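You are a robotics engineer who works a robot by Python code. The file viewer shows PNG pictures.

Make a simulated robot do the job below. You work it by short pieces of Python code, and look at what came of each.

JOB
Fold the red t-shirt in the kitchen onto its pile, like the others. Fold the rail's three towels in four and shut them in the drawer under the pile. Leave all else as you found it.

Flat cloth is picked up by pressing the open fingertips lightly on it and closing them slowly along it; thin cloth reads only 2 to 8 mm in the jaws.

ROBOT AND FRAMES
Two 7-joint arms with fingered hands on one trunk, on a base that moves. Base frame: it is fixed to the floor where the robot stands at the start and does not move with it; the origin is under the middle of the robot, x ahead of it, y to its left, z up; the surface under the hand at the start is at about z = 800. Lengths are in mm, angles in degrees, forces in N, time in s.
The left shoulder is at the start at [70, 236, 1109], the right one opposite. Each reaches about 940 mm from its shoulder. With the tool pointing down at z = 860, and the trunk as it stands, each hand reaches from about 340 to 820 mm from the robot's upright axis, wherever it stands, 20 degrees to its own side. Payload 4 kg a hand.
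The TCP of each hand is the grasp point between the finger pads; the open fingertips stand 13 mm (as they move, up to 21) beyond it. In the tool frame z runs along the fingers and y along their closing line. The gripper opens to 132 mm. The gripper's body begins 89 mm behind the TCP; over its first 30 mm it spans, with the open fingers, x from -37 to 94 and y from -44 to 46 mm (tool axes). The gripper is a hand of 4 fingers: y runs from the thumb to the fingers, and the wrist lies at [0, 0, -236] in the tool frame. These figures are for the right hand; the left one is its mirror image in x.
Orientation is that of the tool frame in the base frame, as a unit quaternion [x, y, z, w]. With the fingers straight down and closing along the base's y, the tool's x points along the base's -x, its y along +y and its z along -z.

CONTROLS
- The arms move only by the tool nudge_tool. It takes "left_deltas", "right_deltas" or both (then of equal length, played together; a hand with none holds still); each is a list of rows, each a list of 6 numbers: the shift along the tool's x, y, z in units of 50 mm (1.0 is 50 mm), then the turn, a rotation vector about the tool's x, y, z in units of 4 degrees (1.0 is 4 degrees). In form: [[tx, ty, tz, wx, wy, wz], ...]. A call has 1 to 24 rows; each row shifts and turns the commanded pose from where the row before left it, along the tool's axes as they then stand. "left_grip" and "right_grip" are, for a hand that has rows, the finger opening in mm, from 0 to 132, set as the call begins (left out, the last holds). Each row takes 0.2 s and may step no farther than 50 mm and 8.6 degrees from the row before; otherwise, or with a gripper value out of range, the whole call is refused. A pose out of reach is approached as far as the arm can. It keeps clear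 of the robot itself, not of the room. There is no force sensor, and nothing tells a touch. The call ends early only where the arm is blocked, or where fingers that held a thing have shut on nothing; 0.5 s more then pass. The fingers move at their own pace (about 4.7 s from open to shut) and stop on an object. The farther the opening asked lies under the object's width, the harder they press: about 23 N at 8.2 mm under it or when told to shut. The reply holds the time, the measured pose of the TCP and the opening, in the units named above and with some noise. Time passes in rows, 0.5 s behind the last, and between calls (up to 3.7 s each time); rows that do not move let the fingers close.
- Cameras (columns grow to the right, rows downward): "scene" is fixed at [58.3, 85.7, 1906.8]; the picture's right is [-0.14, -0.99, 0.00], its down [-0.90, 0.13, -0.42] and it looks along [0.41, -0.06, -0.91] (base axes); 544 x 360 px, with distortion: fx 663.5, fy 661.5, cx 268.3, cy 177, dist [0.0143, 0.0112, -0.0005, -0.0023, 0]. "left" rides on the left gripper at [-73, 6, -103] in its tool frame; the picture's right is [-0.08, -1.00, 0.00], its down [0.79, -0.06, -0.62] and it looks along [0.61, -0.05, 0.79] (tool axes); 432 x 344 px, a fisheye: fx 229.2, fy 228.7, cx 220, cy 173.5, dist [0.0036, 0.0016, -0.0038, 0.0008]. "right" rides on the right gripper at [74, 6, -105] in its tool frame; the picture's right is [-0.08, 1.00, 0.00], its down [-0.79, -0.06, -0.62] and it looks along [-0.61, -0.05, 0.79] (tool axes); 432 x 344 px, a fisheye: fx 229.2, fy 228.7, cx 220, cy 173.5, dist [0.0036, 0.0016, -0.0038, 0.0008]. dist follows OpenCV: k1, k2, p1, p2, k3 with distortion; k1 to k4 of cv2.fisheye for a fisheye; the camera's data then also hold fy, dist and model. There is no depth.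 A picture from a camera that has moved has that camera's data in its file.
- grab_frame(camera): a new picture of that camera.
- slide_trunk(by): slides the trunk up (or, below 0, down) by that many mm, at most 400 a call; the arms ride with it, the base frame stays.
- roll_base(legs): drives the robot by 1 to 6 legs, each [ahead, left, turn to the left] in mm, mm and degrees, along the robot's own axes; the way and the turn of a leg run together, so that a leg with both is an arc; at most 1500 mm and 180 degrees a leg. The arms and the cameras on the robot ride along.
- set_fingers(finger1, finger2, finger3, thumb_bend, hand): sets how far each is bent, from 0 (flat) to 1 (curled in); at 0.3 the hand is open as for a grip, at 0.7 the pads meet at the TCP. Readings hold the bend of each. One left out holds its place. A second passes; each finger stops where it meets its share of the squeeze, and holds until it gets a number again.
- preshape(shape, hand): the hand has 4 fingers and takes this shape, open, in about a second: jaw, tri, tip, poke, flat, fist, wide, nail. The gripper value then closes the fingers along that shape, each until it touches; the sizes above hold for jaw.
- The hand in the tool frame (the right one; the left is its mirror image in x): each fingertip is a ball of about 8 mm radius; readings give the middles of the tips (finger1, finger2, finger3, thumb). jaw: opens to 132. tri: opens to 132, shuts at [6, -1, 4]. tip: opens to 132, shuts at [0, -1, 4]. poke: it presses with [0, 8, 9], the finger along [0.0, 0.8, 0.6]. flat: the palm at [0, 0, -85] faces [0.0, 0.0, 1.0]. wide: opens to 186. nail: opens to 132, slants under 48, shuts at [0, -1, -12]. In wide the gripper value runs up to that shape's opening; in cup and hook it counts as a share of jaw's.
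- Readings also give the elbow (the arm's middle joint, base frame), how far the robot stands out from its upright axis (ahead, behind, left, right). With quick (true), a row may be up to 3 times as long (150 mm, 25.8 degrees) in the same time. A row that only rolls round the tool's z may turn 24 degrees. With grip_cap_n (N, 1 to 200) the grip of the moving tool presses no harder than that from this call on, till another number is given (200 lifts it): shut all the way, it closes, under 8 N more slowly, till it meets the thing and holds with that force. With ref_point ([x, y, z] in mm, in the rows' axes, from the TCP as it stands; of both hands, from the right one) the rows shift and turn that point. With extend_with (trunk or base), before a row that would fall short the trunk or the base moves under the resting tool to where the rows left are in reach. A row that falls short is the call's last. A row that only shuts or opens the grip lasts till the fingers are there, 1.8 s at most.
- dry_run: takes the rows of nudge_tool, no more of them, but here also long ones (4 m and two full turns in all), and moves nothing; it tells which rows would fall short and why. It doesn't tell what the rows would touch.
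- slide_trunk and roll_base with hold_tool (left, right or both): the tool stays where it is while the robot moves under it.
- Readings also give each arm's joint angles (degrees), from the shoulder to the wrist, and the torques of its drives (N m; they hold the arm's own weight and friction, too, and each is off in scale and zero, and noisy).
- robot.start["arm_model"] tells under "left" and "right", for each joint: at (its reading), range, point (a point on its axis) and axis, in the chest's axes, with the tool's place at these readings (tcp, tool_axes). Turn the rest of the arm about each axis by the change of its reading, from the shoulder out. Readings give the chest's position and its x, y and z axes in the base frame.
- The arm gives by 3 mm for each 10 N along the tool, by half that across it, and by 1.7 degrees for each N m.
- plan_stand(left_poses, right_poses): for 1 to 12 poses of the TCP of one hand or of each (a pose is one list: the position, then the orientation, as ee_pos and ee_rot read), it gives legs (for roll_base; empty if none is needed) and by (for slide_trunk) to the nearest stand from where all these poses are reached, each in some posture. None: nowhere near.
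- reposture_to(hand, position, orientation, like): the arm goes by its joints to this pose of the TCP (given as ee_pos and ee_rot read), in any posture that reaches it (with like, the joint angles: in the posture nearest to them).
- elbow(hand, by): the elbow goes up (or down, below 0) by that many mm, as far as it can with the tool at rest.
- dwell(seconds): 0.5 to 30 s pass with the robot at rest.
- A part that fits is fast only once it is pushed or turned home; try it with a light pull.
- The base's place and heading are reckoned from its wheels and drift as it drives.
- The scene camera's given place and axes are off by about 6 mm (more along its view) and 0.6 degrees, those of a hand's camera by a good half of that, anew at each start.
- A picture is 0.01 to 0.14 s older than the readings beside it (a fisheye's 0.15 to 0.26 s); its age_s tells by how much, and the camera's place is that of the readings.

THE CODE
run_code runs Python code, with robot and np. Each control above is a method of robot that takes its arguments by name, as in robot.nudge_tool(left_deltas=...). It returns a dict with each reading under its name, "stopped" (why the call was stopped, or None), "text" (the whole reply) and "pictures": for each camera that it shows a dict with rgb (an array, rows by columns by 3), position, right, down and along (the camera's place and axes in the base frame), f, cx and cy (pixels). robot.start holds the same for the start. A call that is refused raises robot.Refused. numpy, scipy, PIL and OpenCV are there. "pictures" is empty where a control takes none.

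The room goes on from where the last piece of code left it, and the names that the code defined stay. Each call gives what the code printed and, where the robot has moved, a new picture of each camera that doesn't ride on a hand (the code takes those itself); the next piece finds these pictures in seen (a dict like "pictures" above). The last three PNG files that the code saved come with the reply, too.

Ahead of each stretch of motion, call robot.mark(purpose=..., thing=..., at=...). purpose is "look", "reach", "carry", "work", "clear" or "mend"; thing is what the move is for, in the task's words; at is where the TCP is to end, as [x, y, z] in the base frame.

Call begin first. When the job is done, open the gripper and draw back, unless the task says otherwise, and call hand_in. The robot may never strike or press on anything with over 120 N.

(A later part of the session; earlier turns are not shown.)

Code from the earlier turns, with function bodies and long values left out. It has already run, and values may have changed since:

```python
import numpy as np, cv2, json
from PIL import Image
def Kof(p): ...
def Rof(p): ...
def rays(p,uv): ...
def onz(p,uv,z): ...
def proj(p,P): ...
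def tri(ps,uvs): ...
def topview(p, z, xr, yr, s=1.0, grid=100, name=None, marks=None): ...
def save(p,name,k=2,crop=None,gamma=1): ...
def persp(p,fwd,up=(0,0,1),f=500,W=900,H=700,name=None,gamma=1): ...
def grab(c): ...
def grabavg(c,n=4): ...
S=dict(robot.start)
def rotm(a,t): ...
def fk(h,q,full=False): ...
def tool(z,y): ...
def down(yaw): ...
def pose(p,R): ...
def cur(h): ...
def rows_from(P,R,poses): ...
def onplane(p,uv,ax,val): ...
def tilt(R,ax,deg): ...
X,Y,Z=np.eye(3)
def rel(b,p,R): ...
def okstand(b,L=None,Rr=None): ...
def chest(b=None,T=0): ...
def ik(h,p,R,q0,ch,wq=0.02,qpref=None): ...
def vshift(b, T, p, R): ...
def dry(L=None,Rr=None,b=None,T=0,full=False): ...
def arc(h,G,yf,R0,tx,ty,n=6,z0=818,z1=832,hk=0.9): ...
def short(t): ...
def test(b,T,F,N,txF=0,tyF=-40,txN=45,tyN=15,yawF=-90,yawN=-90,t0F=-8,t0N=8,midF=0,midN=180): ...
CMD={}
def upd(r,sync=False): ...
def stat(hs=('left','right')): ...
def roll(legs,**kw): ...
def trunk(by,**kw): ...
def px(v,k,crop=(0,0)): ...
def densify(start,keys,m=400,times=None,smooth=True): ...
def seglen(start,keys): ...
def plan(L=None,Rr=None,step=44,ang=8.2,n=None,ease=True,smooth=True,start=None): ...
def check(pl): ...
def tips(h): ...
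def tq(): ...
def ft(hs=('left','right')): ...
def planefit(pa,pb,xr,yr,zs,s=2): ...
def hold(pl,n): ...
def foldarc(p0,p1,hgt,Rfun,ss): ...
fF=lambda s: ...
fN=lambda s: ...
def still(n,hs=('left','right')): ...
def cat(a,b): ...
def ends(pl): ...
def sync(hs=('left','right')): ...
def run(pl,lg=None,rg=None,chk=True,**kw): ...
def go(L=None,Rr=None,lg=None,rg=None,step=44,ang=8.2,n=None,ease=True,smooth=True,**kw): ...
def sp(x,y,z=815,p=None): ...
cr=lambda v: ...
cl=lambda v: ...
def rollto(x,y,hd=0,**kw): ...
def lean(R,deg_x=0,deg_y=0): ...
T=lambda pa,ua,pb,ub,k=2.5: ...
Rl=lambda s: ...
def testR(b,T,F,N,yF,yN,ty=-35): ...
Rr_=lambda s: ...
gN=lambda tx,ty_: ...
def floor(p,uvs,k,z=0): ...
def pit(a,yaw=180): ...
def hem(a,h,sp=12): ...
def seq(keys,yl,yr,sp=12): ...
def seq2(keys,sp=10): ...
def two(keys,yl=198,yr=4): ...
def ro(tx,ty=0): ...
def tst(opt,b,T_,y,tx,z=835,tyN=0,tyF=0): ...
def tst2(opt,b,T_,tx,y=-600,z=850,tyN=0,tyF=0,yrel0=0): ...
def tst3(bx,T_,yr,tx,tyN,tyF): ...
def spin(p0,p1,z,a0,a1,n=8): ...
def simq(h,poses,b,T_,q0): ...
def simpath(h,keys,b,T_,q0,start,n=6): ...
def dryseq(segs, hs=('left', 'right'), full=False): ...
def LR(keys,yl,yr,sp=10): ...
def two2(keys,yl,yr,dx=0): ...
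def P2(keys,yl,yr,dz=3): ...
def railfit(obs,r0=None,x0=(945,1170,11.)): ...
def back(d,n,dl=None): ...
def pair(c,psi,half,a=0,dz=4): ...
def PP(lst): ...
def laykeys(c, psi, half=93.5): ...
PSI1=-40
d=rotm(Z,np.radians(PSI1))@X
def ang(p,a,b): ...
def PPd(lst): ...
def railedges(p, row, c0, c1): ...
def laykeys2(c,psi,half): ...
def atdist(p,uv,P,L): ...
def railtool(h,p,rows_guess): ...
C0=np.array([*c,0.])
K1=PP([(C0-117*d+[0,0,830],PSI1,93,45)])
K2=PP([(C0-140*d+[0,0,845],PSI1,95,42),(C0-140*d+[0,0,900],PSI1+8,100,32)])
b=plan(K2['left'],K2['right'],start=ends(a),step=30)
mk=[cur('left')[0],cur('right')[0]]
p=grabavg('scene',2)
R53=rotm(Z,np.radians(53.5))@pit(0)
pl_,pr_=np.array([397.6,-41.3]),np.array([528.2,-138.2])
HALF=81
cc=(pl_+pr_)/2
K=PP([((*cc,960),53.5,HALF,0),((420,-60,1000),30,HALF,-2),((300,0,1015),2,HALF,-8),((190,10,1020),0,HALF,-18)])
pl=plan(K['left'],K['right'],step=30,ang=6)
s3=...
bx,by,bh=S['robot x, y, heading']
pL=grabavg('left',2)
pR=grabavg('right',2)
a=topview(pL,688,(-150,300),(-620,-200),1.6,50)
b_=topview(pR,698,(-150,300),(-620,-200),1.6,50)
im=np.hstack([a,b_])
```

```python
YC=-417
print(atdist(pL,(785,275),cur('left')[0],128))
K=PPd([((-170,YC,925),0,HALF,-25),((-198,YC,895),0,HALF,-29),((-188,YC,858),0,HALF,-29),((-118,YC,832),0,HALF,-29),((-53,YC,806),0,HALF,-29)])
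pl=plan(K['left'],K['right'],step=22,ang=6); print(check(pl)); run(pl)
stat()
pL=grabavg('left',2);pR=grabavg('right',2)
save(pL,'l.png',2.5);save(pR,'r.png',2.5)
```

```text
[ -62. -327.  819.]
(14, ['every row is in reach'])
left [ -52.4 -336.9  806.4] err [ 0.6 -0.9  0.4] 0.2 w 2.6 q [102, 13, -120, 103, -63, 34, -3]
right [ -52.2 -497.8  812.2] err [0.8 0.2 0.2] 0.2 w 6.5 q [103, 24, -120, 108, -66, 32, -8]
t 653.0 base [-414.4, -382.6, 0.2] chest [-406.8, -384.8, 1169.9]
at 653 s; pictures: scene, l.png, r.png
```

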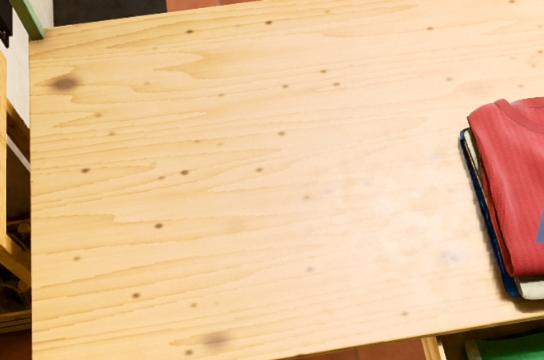

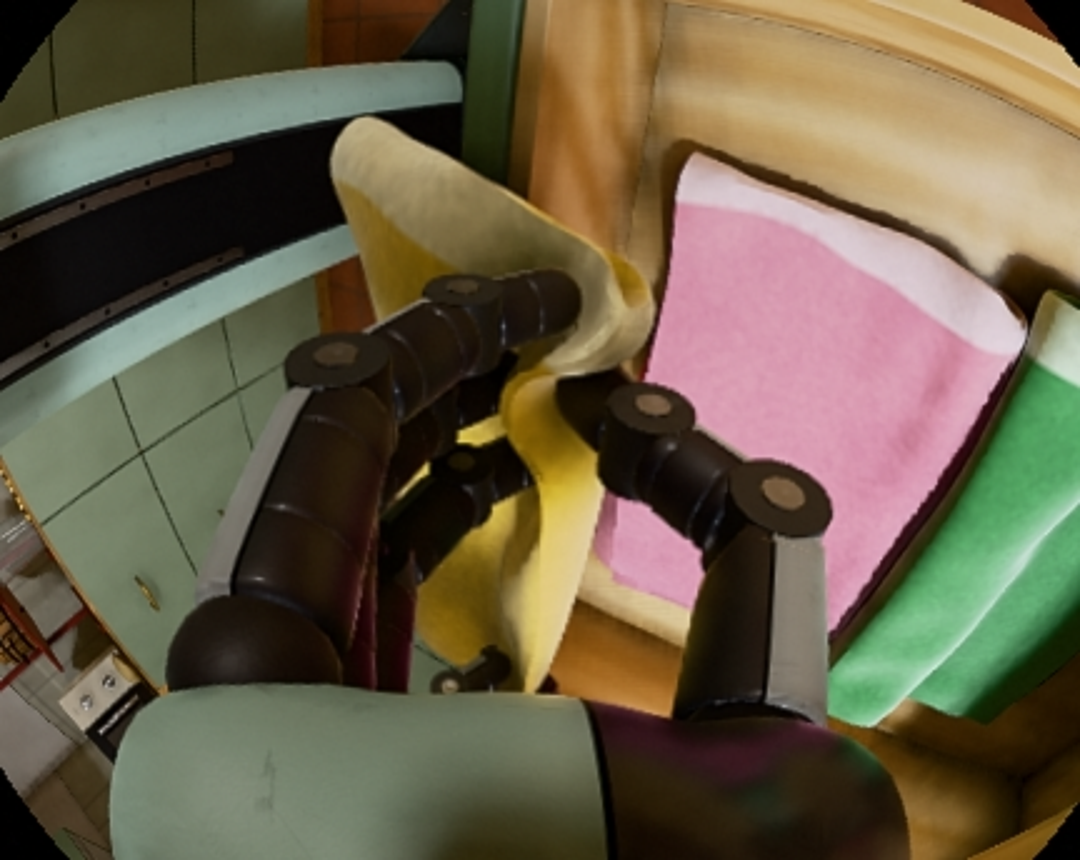

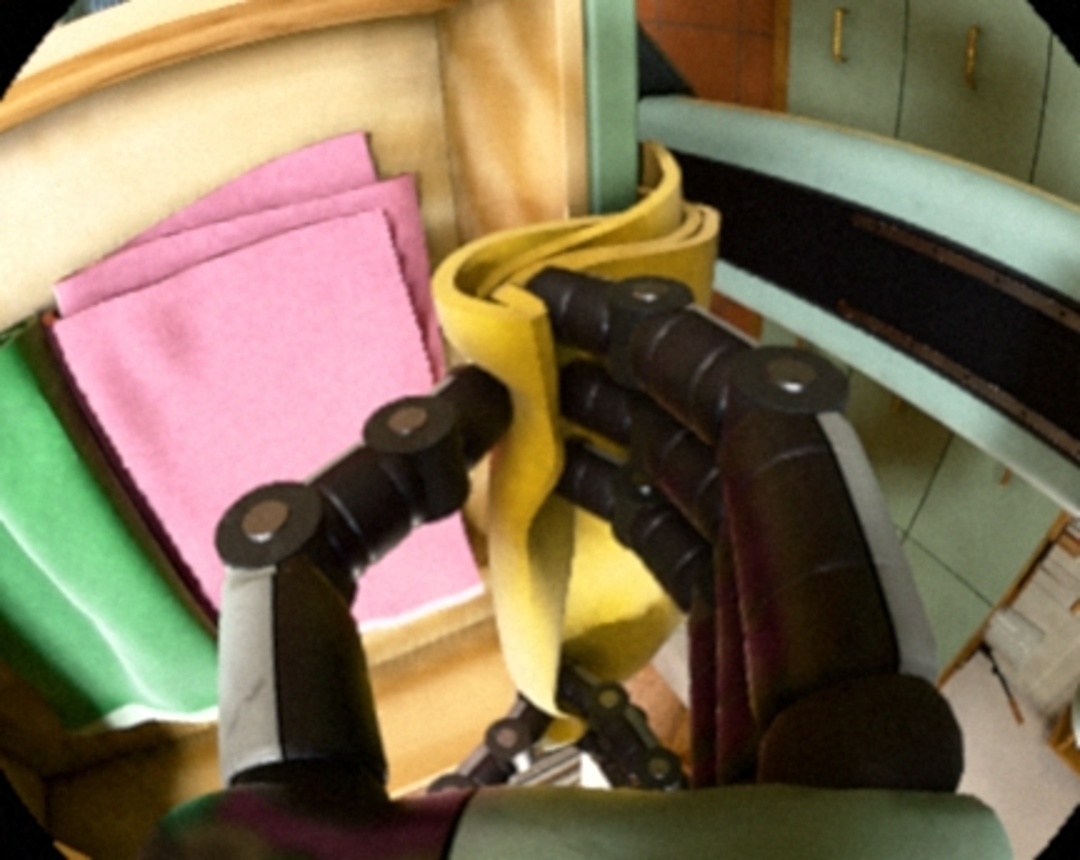

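```python
K=PPd([((-15,YC,778),0,HALF,-30),((30,YC,748),0,HALF,-31),((58,YC,733),0,HALF,-31)])
pl=plan(K['left'],K['right'],step=16,ang=6); print(check(pl)); run(pl)
stat(); ft()
pL=grabavg('left',2);pR=grabavg('right',2)
save(pL,'l.png',2.5,gamma=.75);save(pR,'r.png',2.5,gamma=.75)
```

```text
(10, ['every row is in reach'])
left [  58.1 -336.1  733.1] err [ 0.1 -0.1  0.1] 0.4 w 2.6 q [93, -2, -133, 64, -65, 49, -26]
right [  59.4 -497.8  739.1] err [1.4 0.2 0.1] 0.1 w 6.5 q [94, 8, -132, 71, -67, 44, -31]
t 655.9 base [-414.4, -382.6, 0.2] chest [-406.3, -384.9, 1170.4]
left tips z [728.6, 733.7, 729.1, 725.2] bend [0.73, 0.68, 0.73, 0.66] rel z [4.7, 5.6, 5.0, 1.4]
right tips z [737.0, 737.8, 736.1, 728.6] bend [0.72, 0.69, 0.71, 0.65] rel z [4.7, 6.3, 6.1, 1.7]
at 656 s; pictures: scene, l.png, r.png
```

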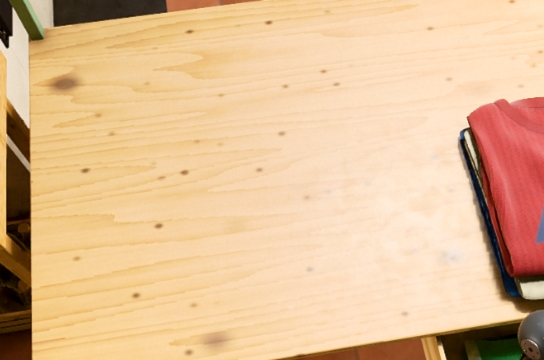

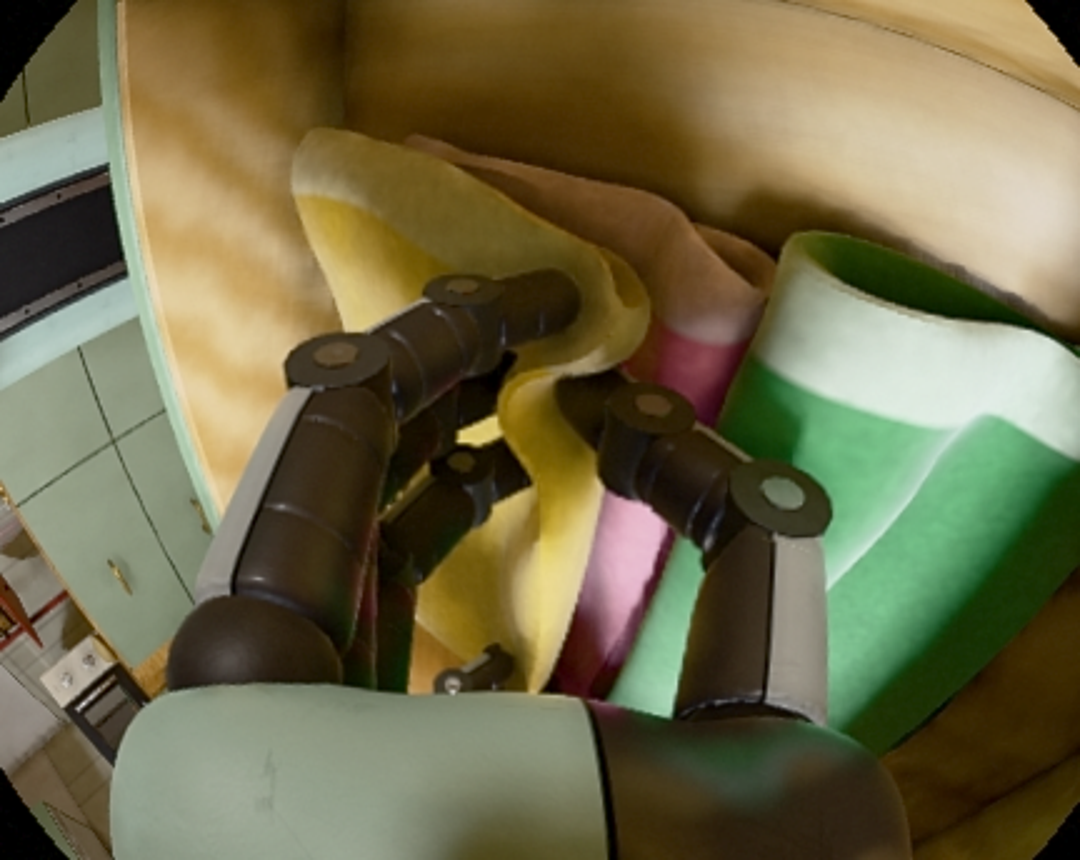

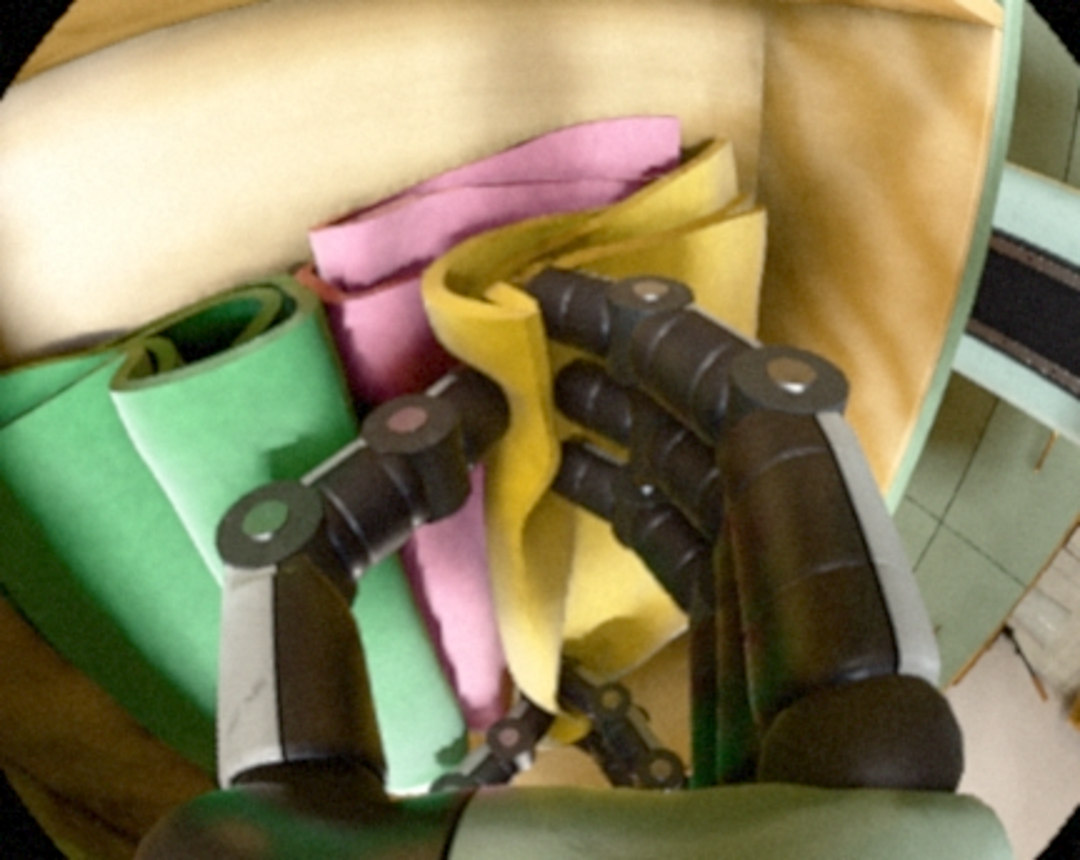

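```python
K0=PPd([((64,YC,733),0,HALF,-31)])
go(K0['left'],K0['right'],n=1)
robot.mark(purpose='clear',thing='yellow towel',at=[60,-417,900])
K1=PPd([((66,YC,738),0,HALF,-30)])
a=plan(K1['left'],K1['right'],n=5)
K=PPd([((92,YC,752),0,HALF+2,-27),((98,YC,805),0,HALF+6,-13),((70,YC,890),0,HALF+12,4)])
pl=cat(a,plan(K['left'],K['right'],step=28,ang=7,start=ends(a))); print(check(pl)); run(pl,lg=30,rg=30,grip_cap_n=200)
stat()
pL=grabavg('left',3);pR=grabavg('right',3)
save(pL,'l.png',2.5,gamma=.7);save(pR,'r.png',2.5,gamma=.7)
a=topview(pL,705,(-120,320),(-620,-200),1.7,50);b_=topview(pR,715,(-120,320),(-620,-200),1.7,50)
im=np.hstack([a,b_]); Image.fromarray((255*(im/255.)**.65).astype(np.uint8)).save('t.png')
```

```text
(13, ['every row is in reach'])
left [  70.9 -325.1  889.7] err [ 0.9 -1.1 -0.3] 0.2 w 30.4 q [116, 18, -115, 111, -66, 13, 1]
right [  70.8 -510.9  895.4] err [ 0.8 -0.9 -0.6] 0.1 w 31.5 q [119, 28, -120, 117, -65, 12, -4]
t 660.2 base [-414.4, -382.6, 0.2] chest [-406.9, -384.9, 1170.5]
at 660 s; pictures: scene, l.png, r.png, t.png
```

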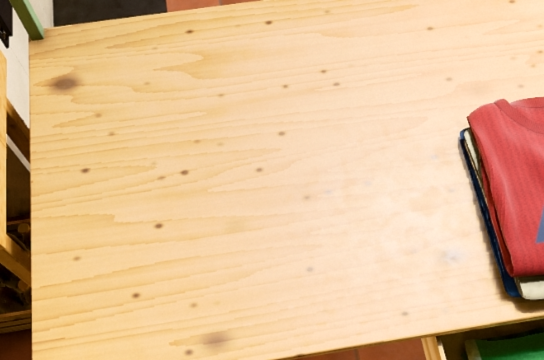

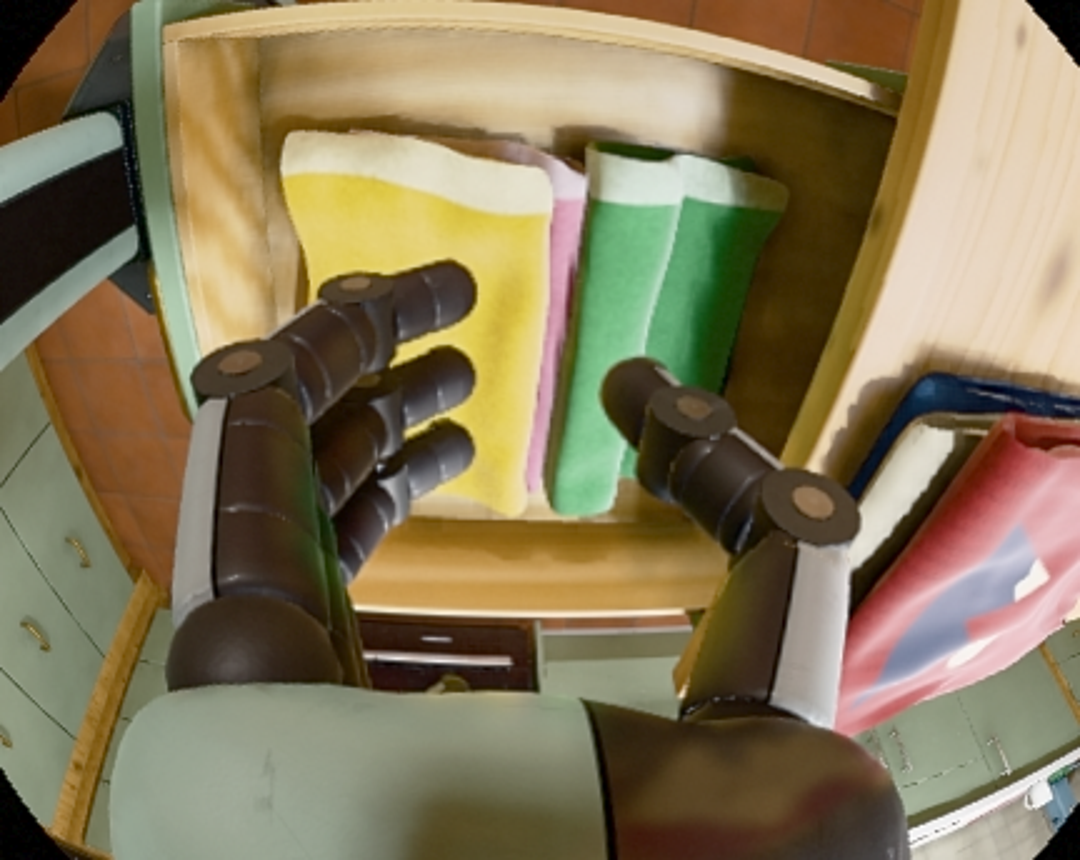

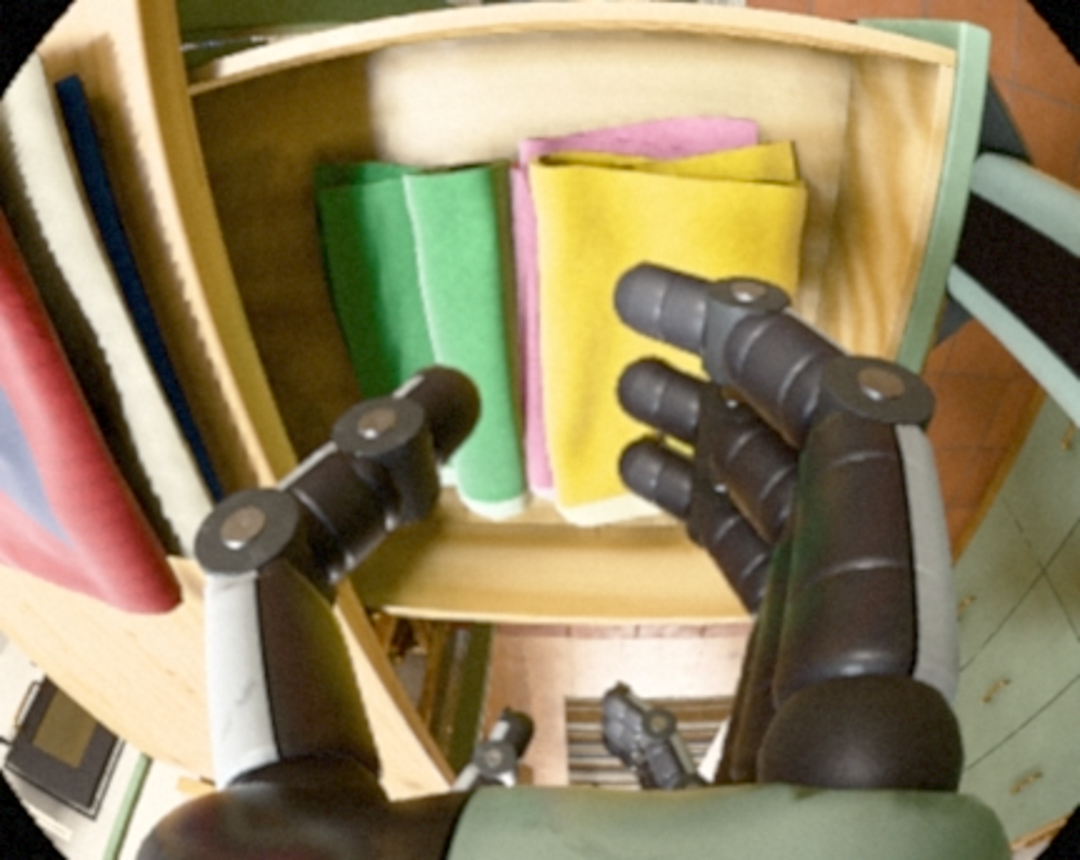

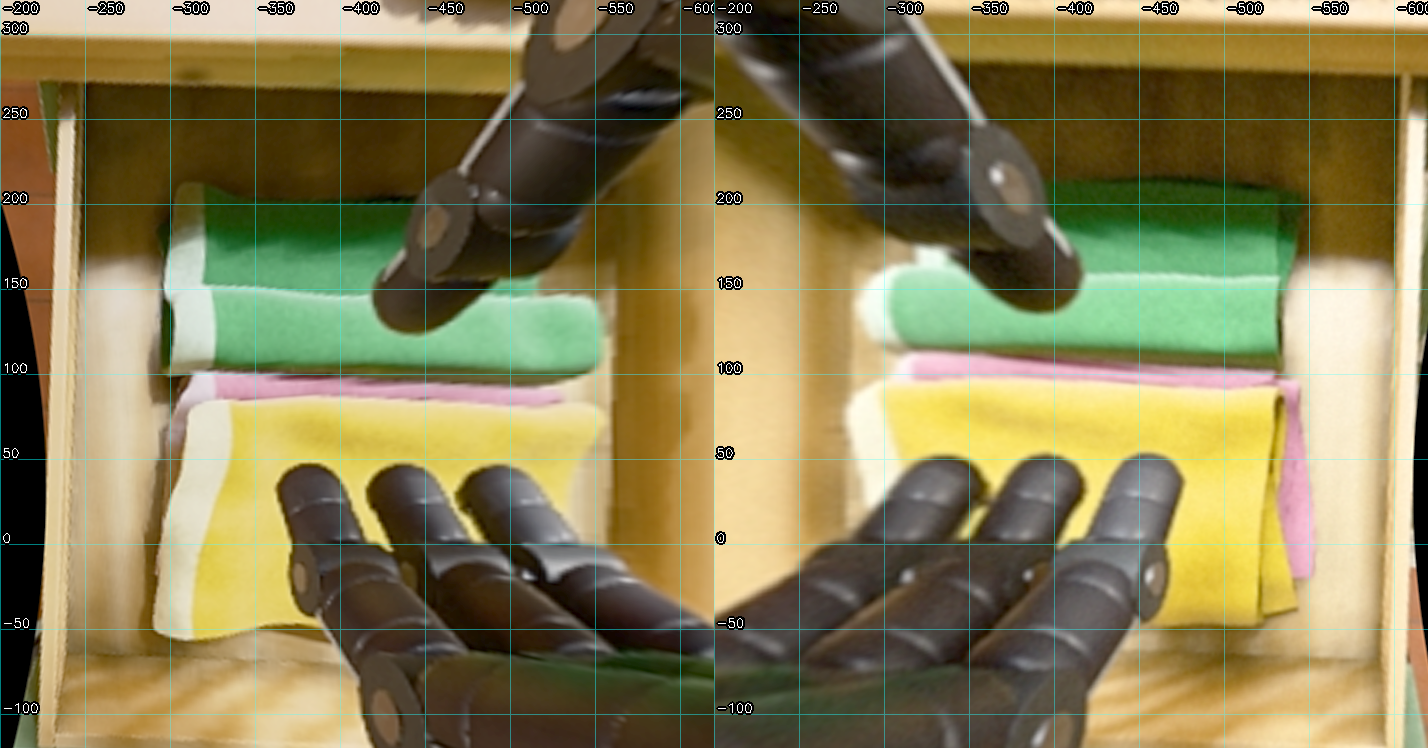

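```python
import inspect
print(stat(['left','right']) if 'stat' in globals() else None)
pl_=grab('left'); pr_=grab('right'); ps_=grab('scene')
save(pl_,'l.png',2.5); save(pr_,'r.png',2.5); save(ps_,'s.png',2)
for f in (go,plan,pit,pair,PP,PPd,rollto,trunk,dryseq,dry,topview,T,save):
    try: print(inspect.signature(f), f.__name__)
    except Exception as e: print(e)
```

```text
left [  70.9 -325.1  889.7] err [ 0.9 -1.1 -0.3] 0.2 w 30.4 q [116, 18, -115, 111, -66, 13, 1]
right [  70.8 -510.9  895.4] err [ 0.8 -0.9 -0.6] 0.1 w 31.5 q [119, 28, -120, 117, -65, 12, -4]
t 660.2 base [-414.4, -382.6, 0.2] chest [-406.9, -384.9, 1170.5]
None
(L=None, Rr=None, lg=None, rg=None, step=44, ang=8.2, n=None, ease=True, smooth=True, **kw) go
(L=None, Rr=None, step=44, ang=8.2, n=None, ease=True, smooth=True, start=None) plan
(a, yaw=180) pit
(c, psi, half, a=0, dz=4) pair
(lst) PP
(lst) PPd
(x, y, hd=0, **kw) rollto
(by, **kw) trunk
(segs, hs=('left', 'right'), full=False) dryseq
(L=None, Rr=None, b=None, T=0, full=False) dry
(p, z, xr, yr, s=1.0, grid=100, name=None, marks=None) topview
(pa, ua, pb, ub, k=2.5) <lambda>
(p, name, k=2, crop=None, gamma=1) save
at 660 s; pictures: l.png, r.png, s.png
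```

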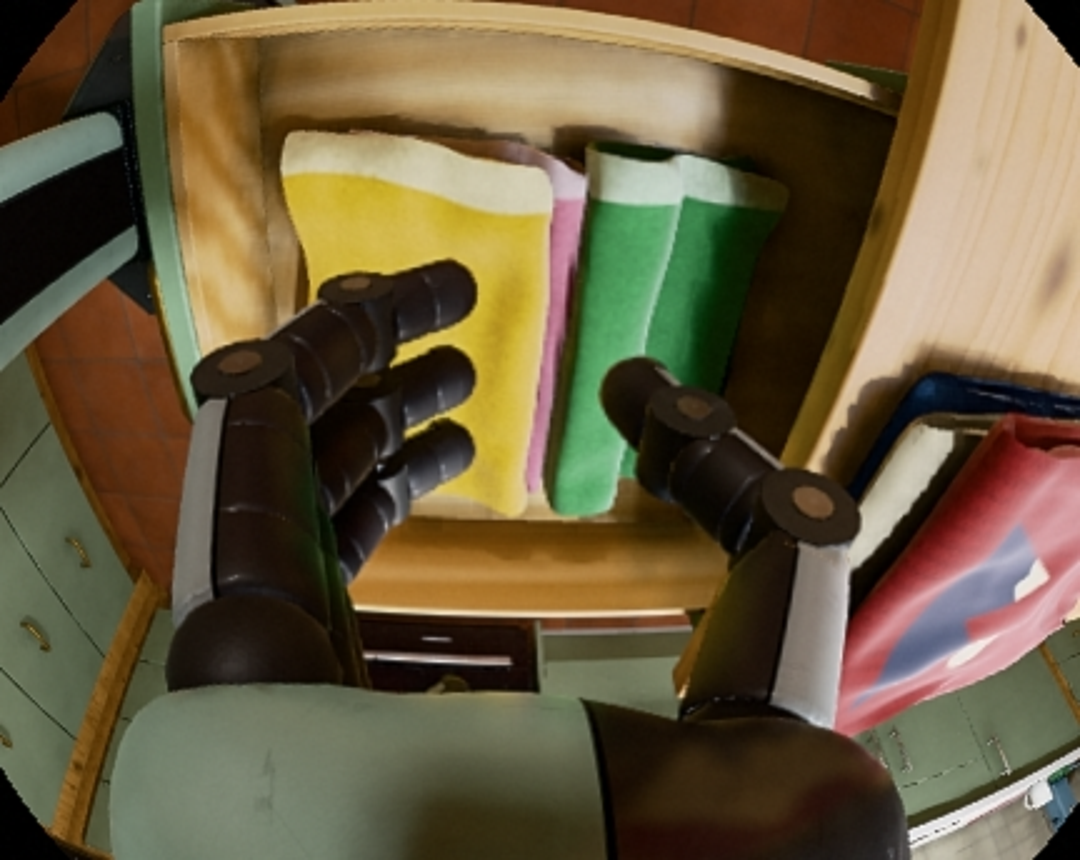

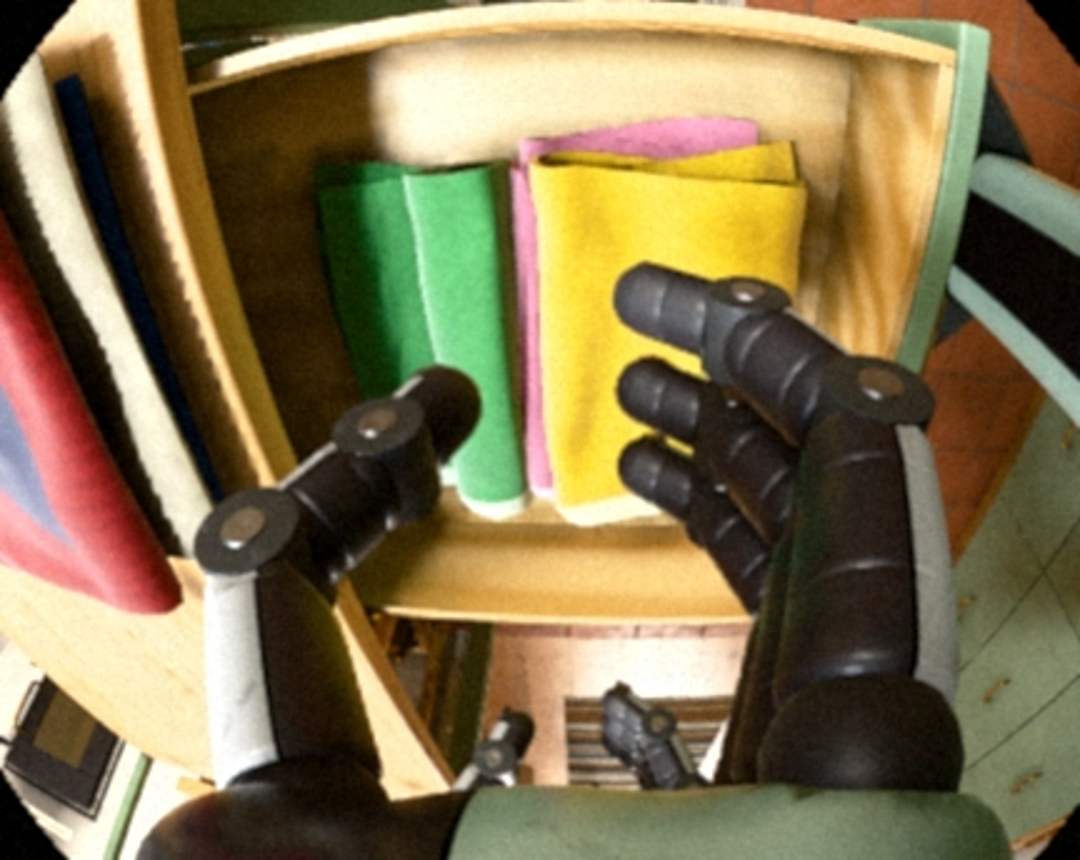

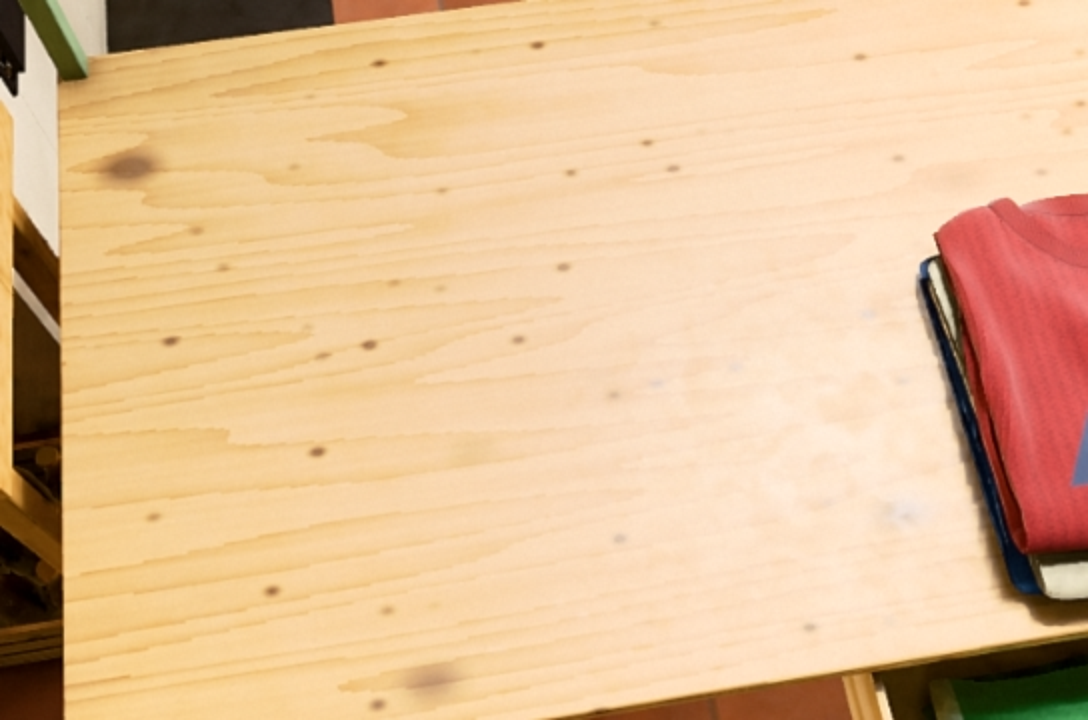

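```python
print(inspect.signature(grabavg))
pl_=grabavg('left'); pr_=grabavg('right')
save(pl_,'l.png',7,crop=(200,40,340,220),gamma=0.7); save(pr_,'r.png',7,crop=(110,40,250,220),gamma=0.7)
print(pl_['position'],pr_['position'])
for h in ('left','right'): print(h, np.round(tips(h),1) if not isinstance(tips(h),dict) else tips(h))
print(np.round(pit(20).as_matrix() if hasattr(pit(20),'as_matrix') else pit(20),2))
print(PPd([((130,YC,720),0,HALF,15)]))
```

```text
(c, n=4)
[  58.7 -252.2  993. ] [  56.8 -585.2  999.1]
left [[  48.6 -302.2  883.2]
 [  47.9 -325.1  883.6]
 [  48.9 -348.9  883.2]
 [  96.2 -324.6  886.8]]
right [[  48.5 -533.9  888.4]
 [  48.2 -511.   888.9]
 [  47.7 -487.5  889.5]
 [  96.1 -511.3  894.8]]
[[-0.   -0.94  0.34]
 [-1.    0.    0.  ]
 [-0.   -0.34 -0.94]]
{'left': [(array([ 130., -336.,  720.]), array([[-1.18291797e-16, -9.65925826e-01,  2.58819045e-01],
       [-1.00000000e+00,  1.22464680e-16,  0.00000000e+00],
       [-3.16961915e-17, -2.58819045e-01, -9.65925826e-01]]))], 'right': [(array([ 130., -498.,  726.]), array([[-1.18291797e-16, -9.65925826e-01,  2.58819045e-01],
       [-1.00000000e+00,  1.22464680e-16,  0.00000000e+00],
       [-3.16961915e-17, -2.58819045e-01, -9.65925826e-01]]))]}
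at 660 s; pictures: l.png, r.png
```

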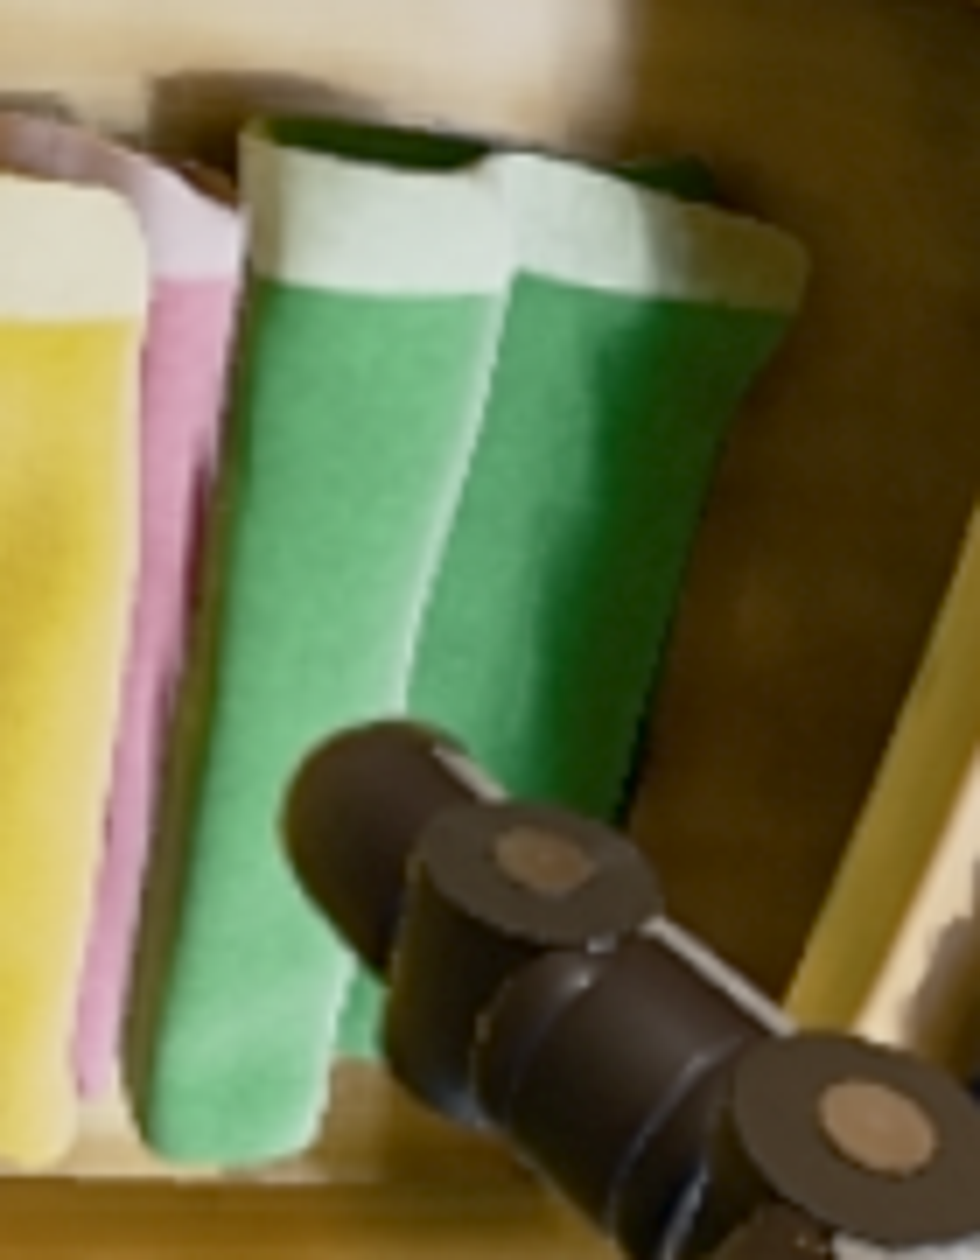

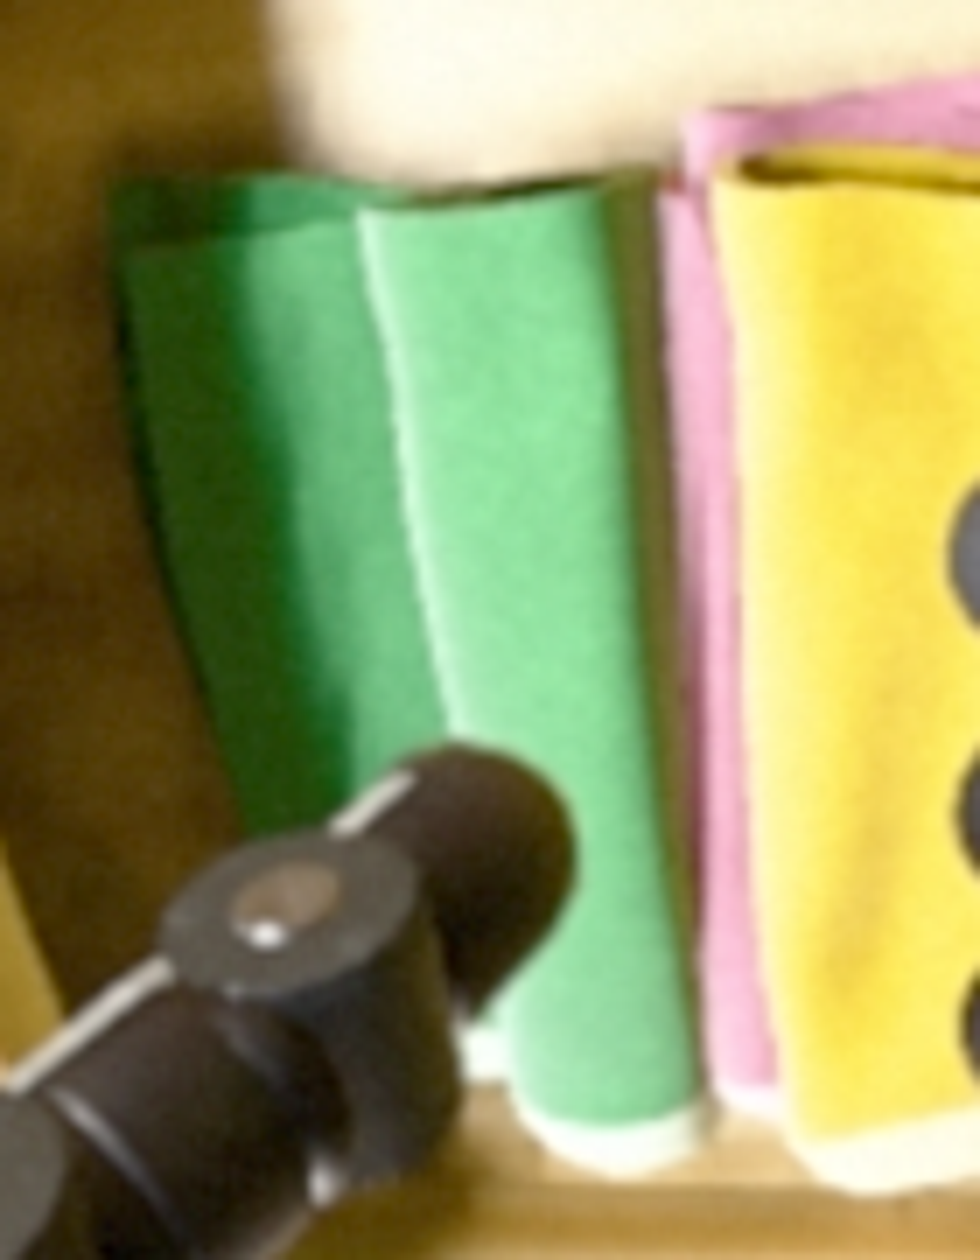

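```python
def uL(u,v): return (200+(u+.5)/7-.5,40+(v+.5)/7-.5)
def uR(u,v): return (110+(u+.5)/7-.5,40+(v+.5)/7-.5)
for nm,a,b in [('band loop back',(505,292),(520,1090)),('band loop top',(390,297),(600,1125)),('band loop front',(280,285),(680,1112)),('right end back',(325,1120),(362,210)),('right end top',(240,1160),(490,205)),('right end front',(165,1150),(600,190)),('yellow band back',(135,318),(800,1135)),('pink band back',(235,275),(712,1085))]:
    print(nm, T(pl_,uL(*a),pr_,uR(*b),k=1))
for z in (690,700): print(z,[np.round(onz(pl_,uL(*u),z)) for u in [(800,310),(805,240),(520,272),(650,740)]],[np.round(onz(pr_,uR(*u),z)) for u in [(120,255),(110,180),(230,800)]])
```

```text
band loop back (array([ 153.5, -321. ,  719.2]), [6.3, 6.3])
band loop top (array([ 130.5, -321.1,  731.6]), [7.2, 7.2])
band loop front (array([ 111.8, -321.4,  728. ]), [6.8, 6.8])
right end back (array([ 150.9, -532.4,  713. ]), [5.8, 5.8])
right end top (array([ 125.7, -532.7,  725.6]), [3.6, 3.6])
right end front (array([ 107.3, -532.6,  722. ]), [3.3, 3.3])
yellow band back (array([  84.5, -325.2,  740.2]), [4.5, 4.5])
pink band back (array([ 105. , -322.3,  719.8]), [6.7, 6.7])
690 [array([[ 221., -322.,  690.]]), array([[ 218., -307.,  690.]]), array([[ 159., -323.,  690.]]), array([[ 212., -429.,  690.]])] [array([[ 220., -527.,  690.]]), array([[ 219., -543.,  690.]]), array([[ 229., -389.,  690.]])]
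700 [array([[ 216., -320.,  700.]]), array([[ 213., -305.,  700.]]), array([[ 155., -321.,  700.]]), array([[ 207., -423.,  700.]])] [array([[ 215., -529.,  700.]]), array([[ 213., -545.,  700.]]), array([[ 223., -396.,  700.]])]
at 660 s; pictures: none, as the robot has not moved
```

```python
k1=PP([((125,YC,800),0,HALF,0),((140,YC,750),0,HALF,0),((140,YC,712),0,HALF,0)])
k1['right']=[(p+np.array([0,0,4.]),R_) for p,R_ in k1['right']]
k2=PPd([((140,YC,698),0,HALF,4),((204,YC,698),0,HALF,24),((180,YC,750),0,HALF,15),((120,YC,705),0,HALF,0)])
print(dry(k1['left']+k2['left'],k1['right']+k2['right']))
robot.mark(purpose='reach',thing="green towel's curled fold",at=[140,-336,712])
go(k1['left'],k1['right'],lg=38,rg=38,step=30)
stat(['left','right'])
pl_=grab('left'); pr_=grab('right'); save(pl_,'l.png',2.5,gamma=.8); save(pr_,'r.png',2.5,gamma=.8)
```

```text
['every row is in reach']
left [ 140.8 -336.8  711.3] err [ 0.8 -0.8 -0.7] 0.2 w 38.0 q [95, 6, -127, 80, -54, 10, -15]
right [ 141.1 -498.6  718.7] err [ 1.1 -0.6 -1.3] 0.2 w 38.7 q [97, 16, -128, 87, -54, 8, -19]
t 662.3 base [-414.4, -382.6, 0.2] chest [-406.4, -384.8, 1170.1]
at 662 s; pictures: scene, l.png, r.png
```

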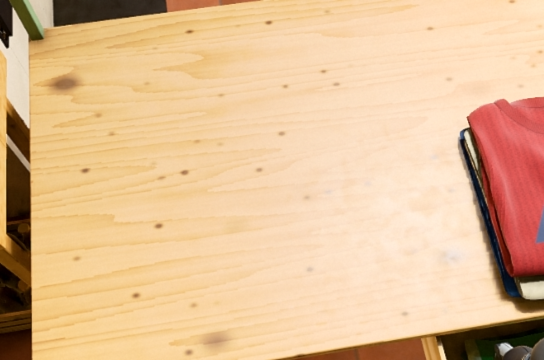

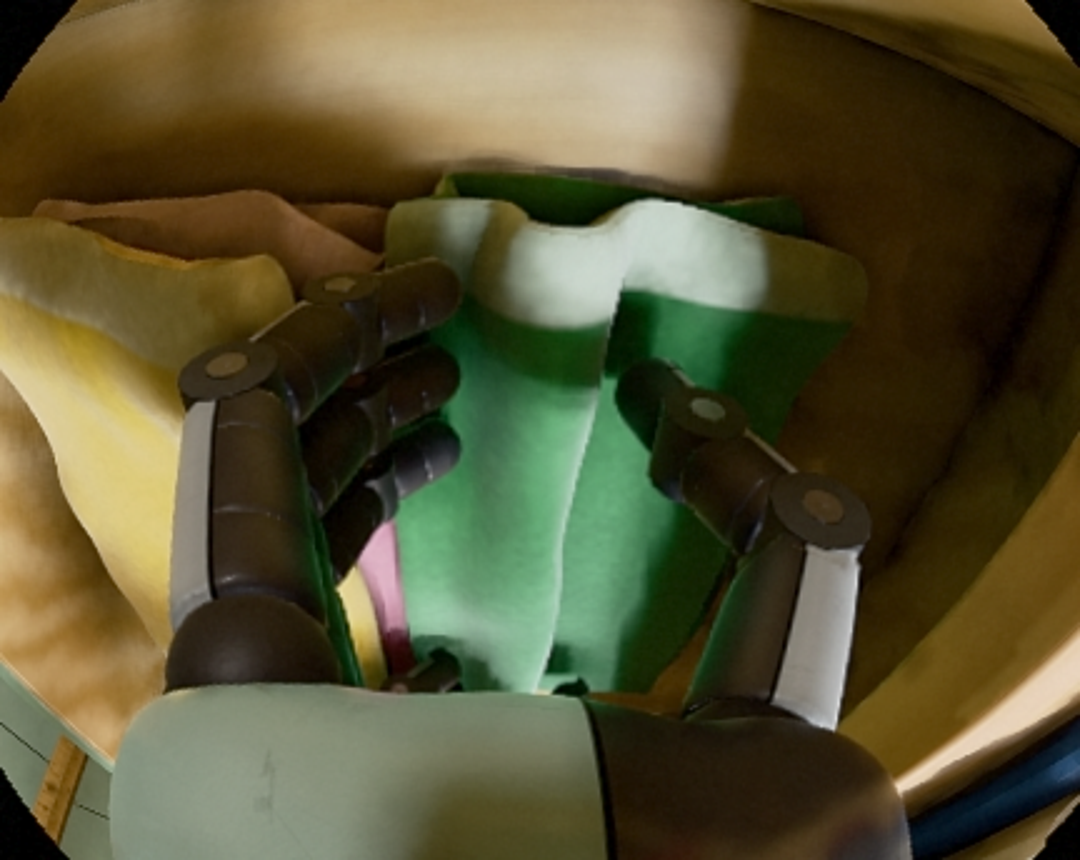

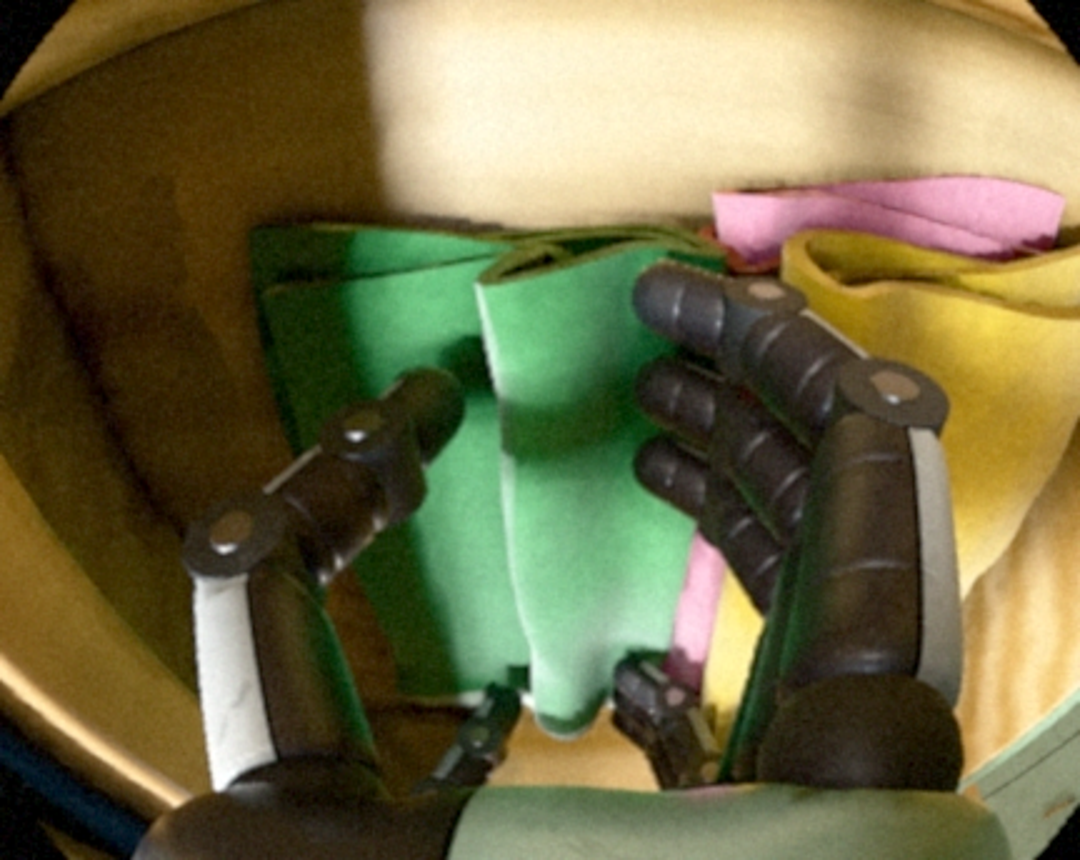

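```python
robot.mark(purpose='work',thing="green towel: slide it to the back of the drawer",at=[200,-336,708])
k=PPd([((141,YC,701),0,HALF,2)])
go(k['left'],k['right'],n=2)
stat(['left','right'])
pl_=grab('left'); pr_=grab('right'); save(pl_,'l.png',2.5,gamma=.8); save(pr_,'r.png',2.5,gamma=.8)
```

```text
left [ 141.9 -337.2  701.9] err [ 0.9 -1.2  0.9] 0.1 w 38.0 q [94, 6, -128, 81, -53, 7, -14]
right [ 142.1 -498.6  707.6] err [ 1.1 -0.6  0.6] 0.2 w 38.0 q [94, 17, -126, 87, -55, 4, -20]
t 663.2 base [-414.4, -382.6, 0.2] chest [-407.1, -385.1, 1169.3]
at 663 s; pictures: scene, l.png, r.png
```

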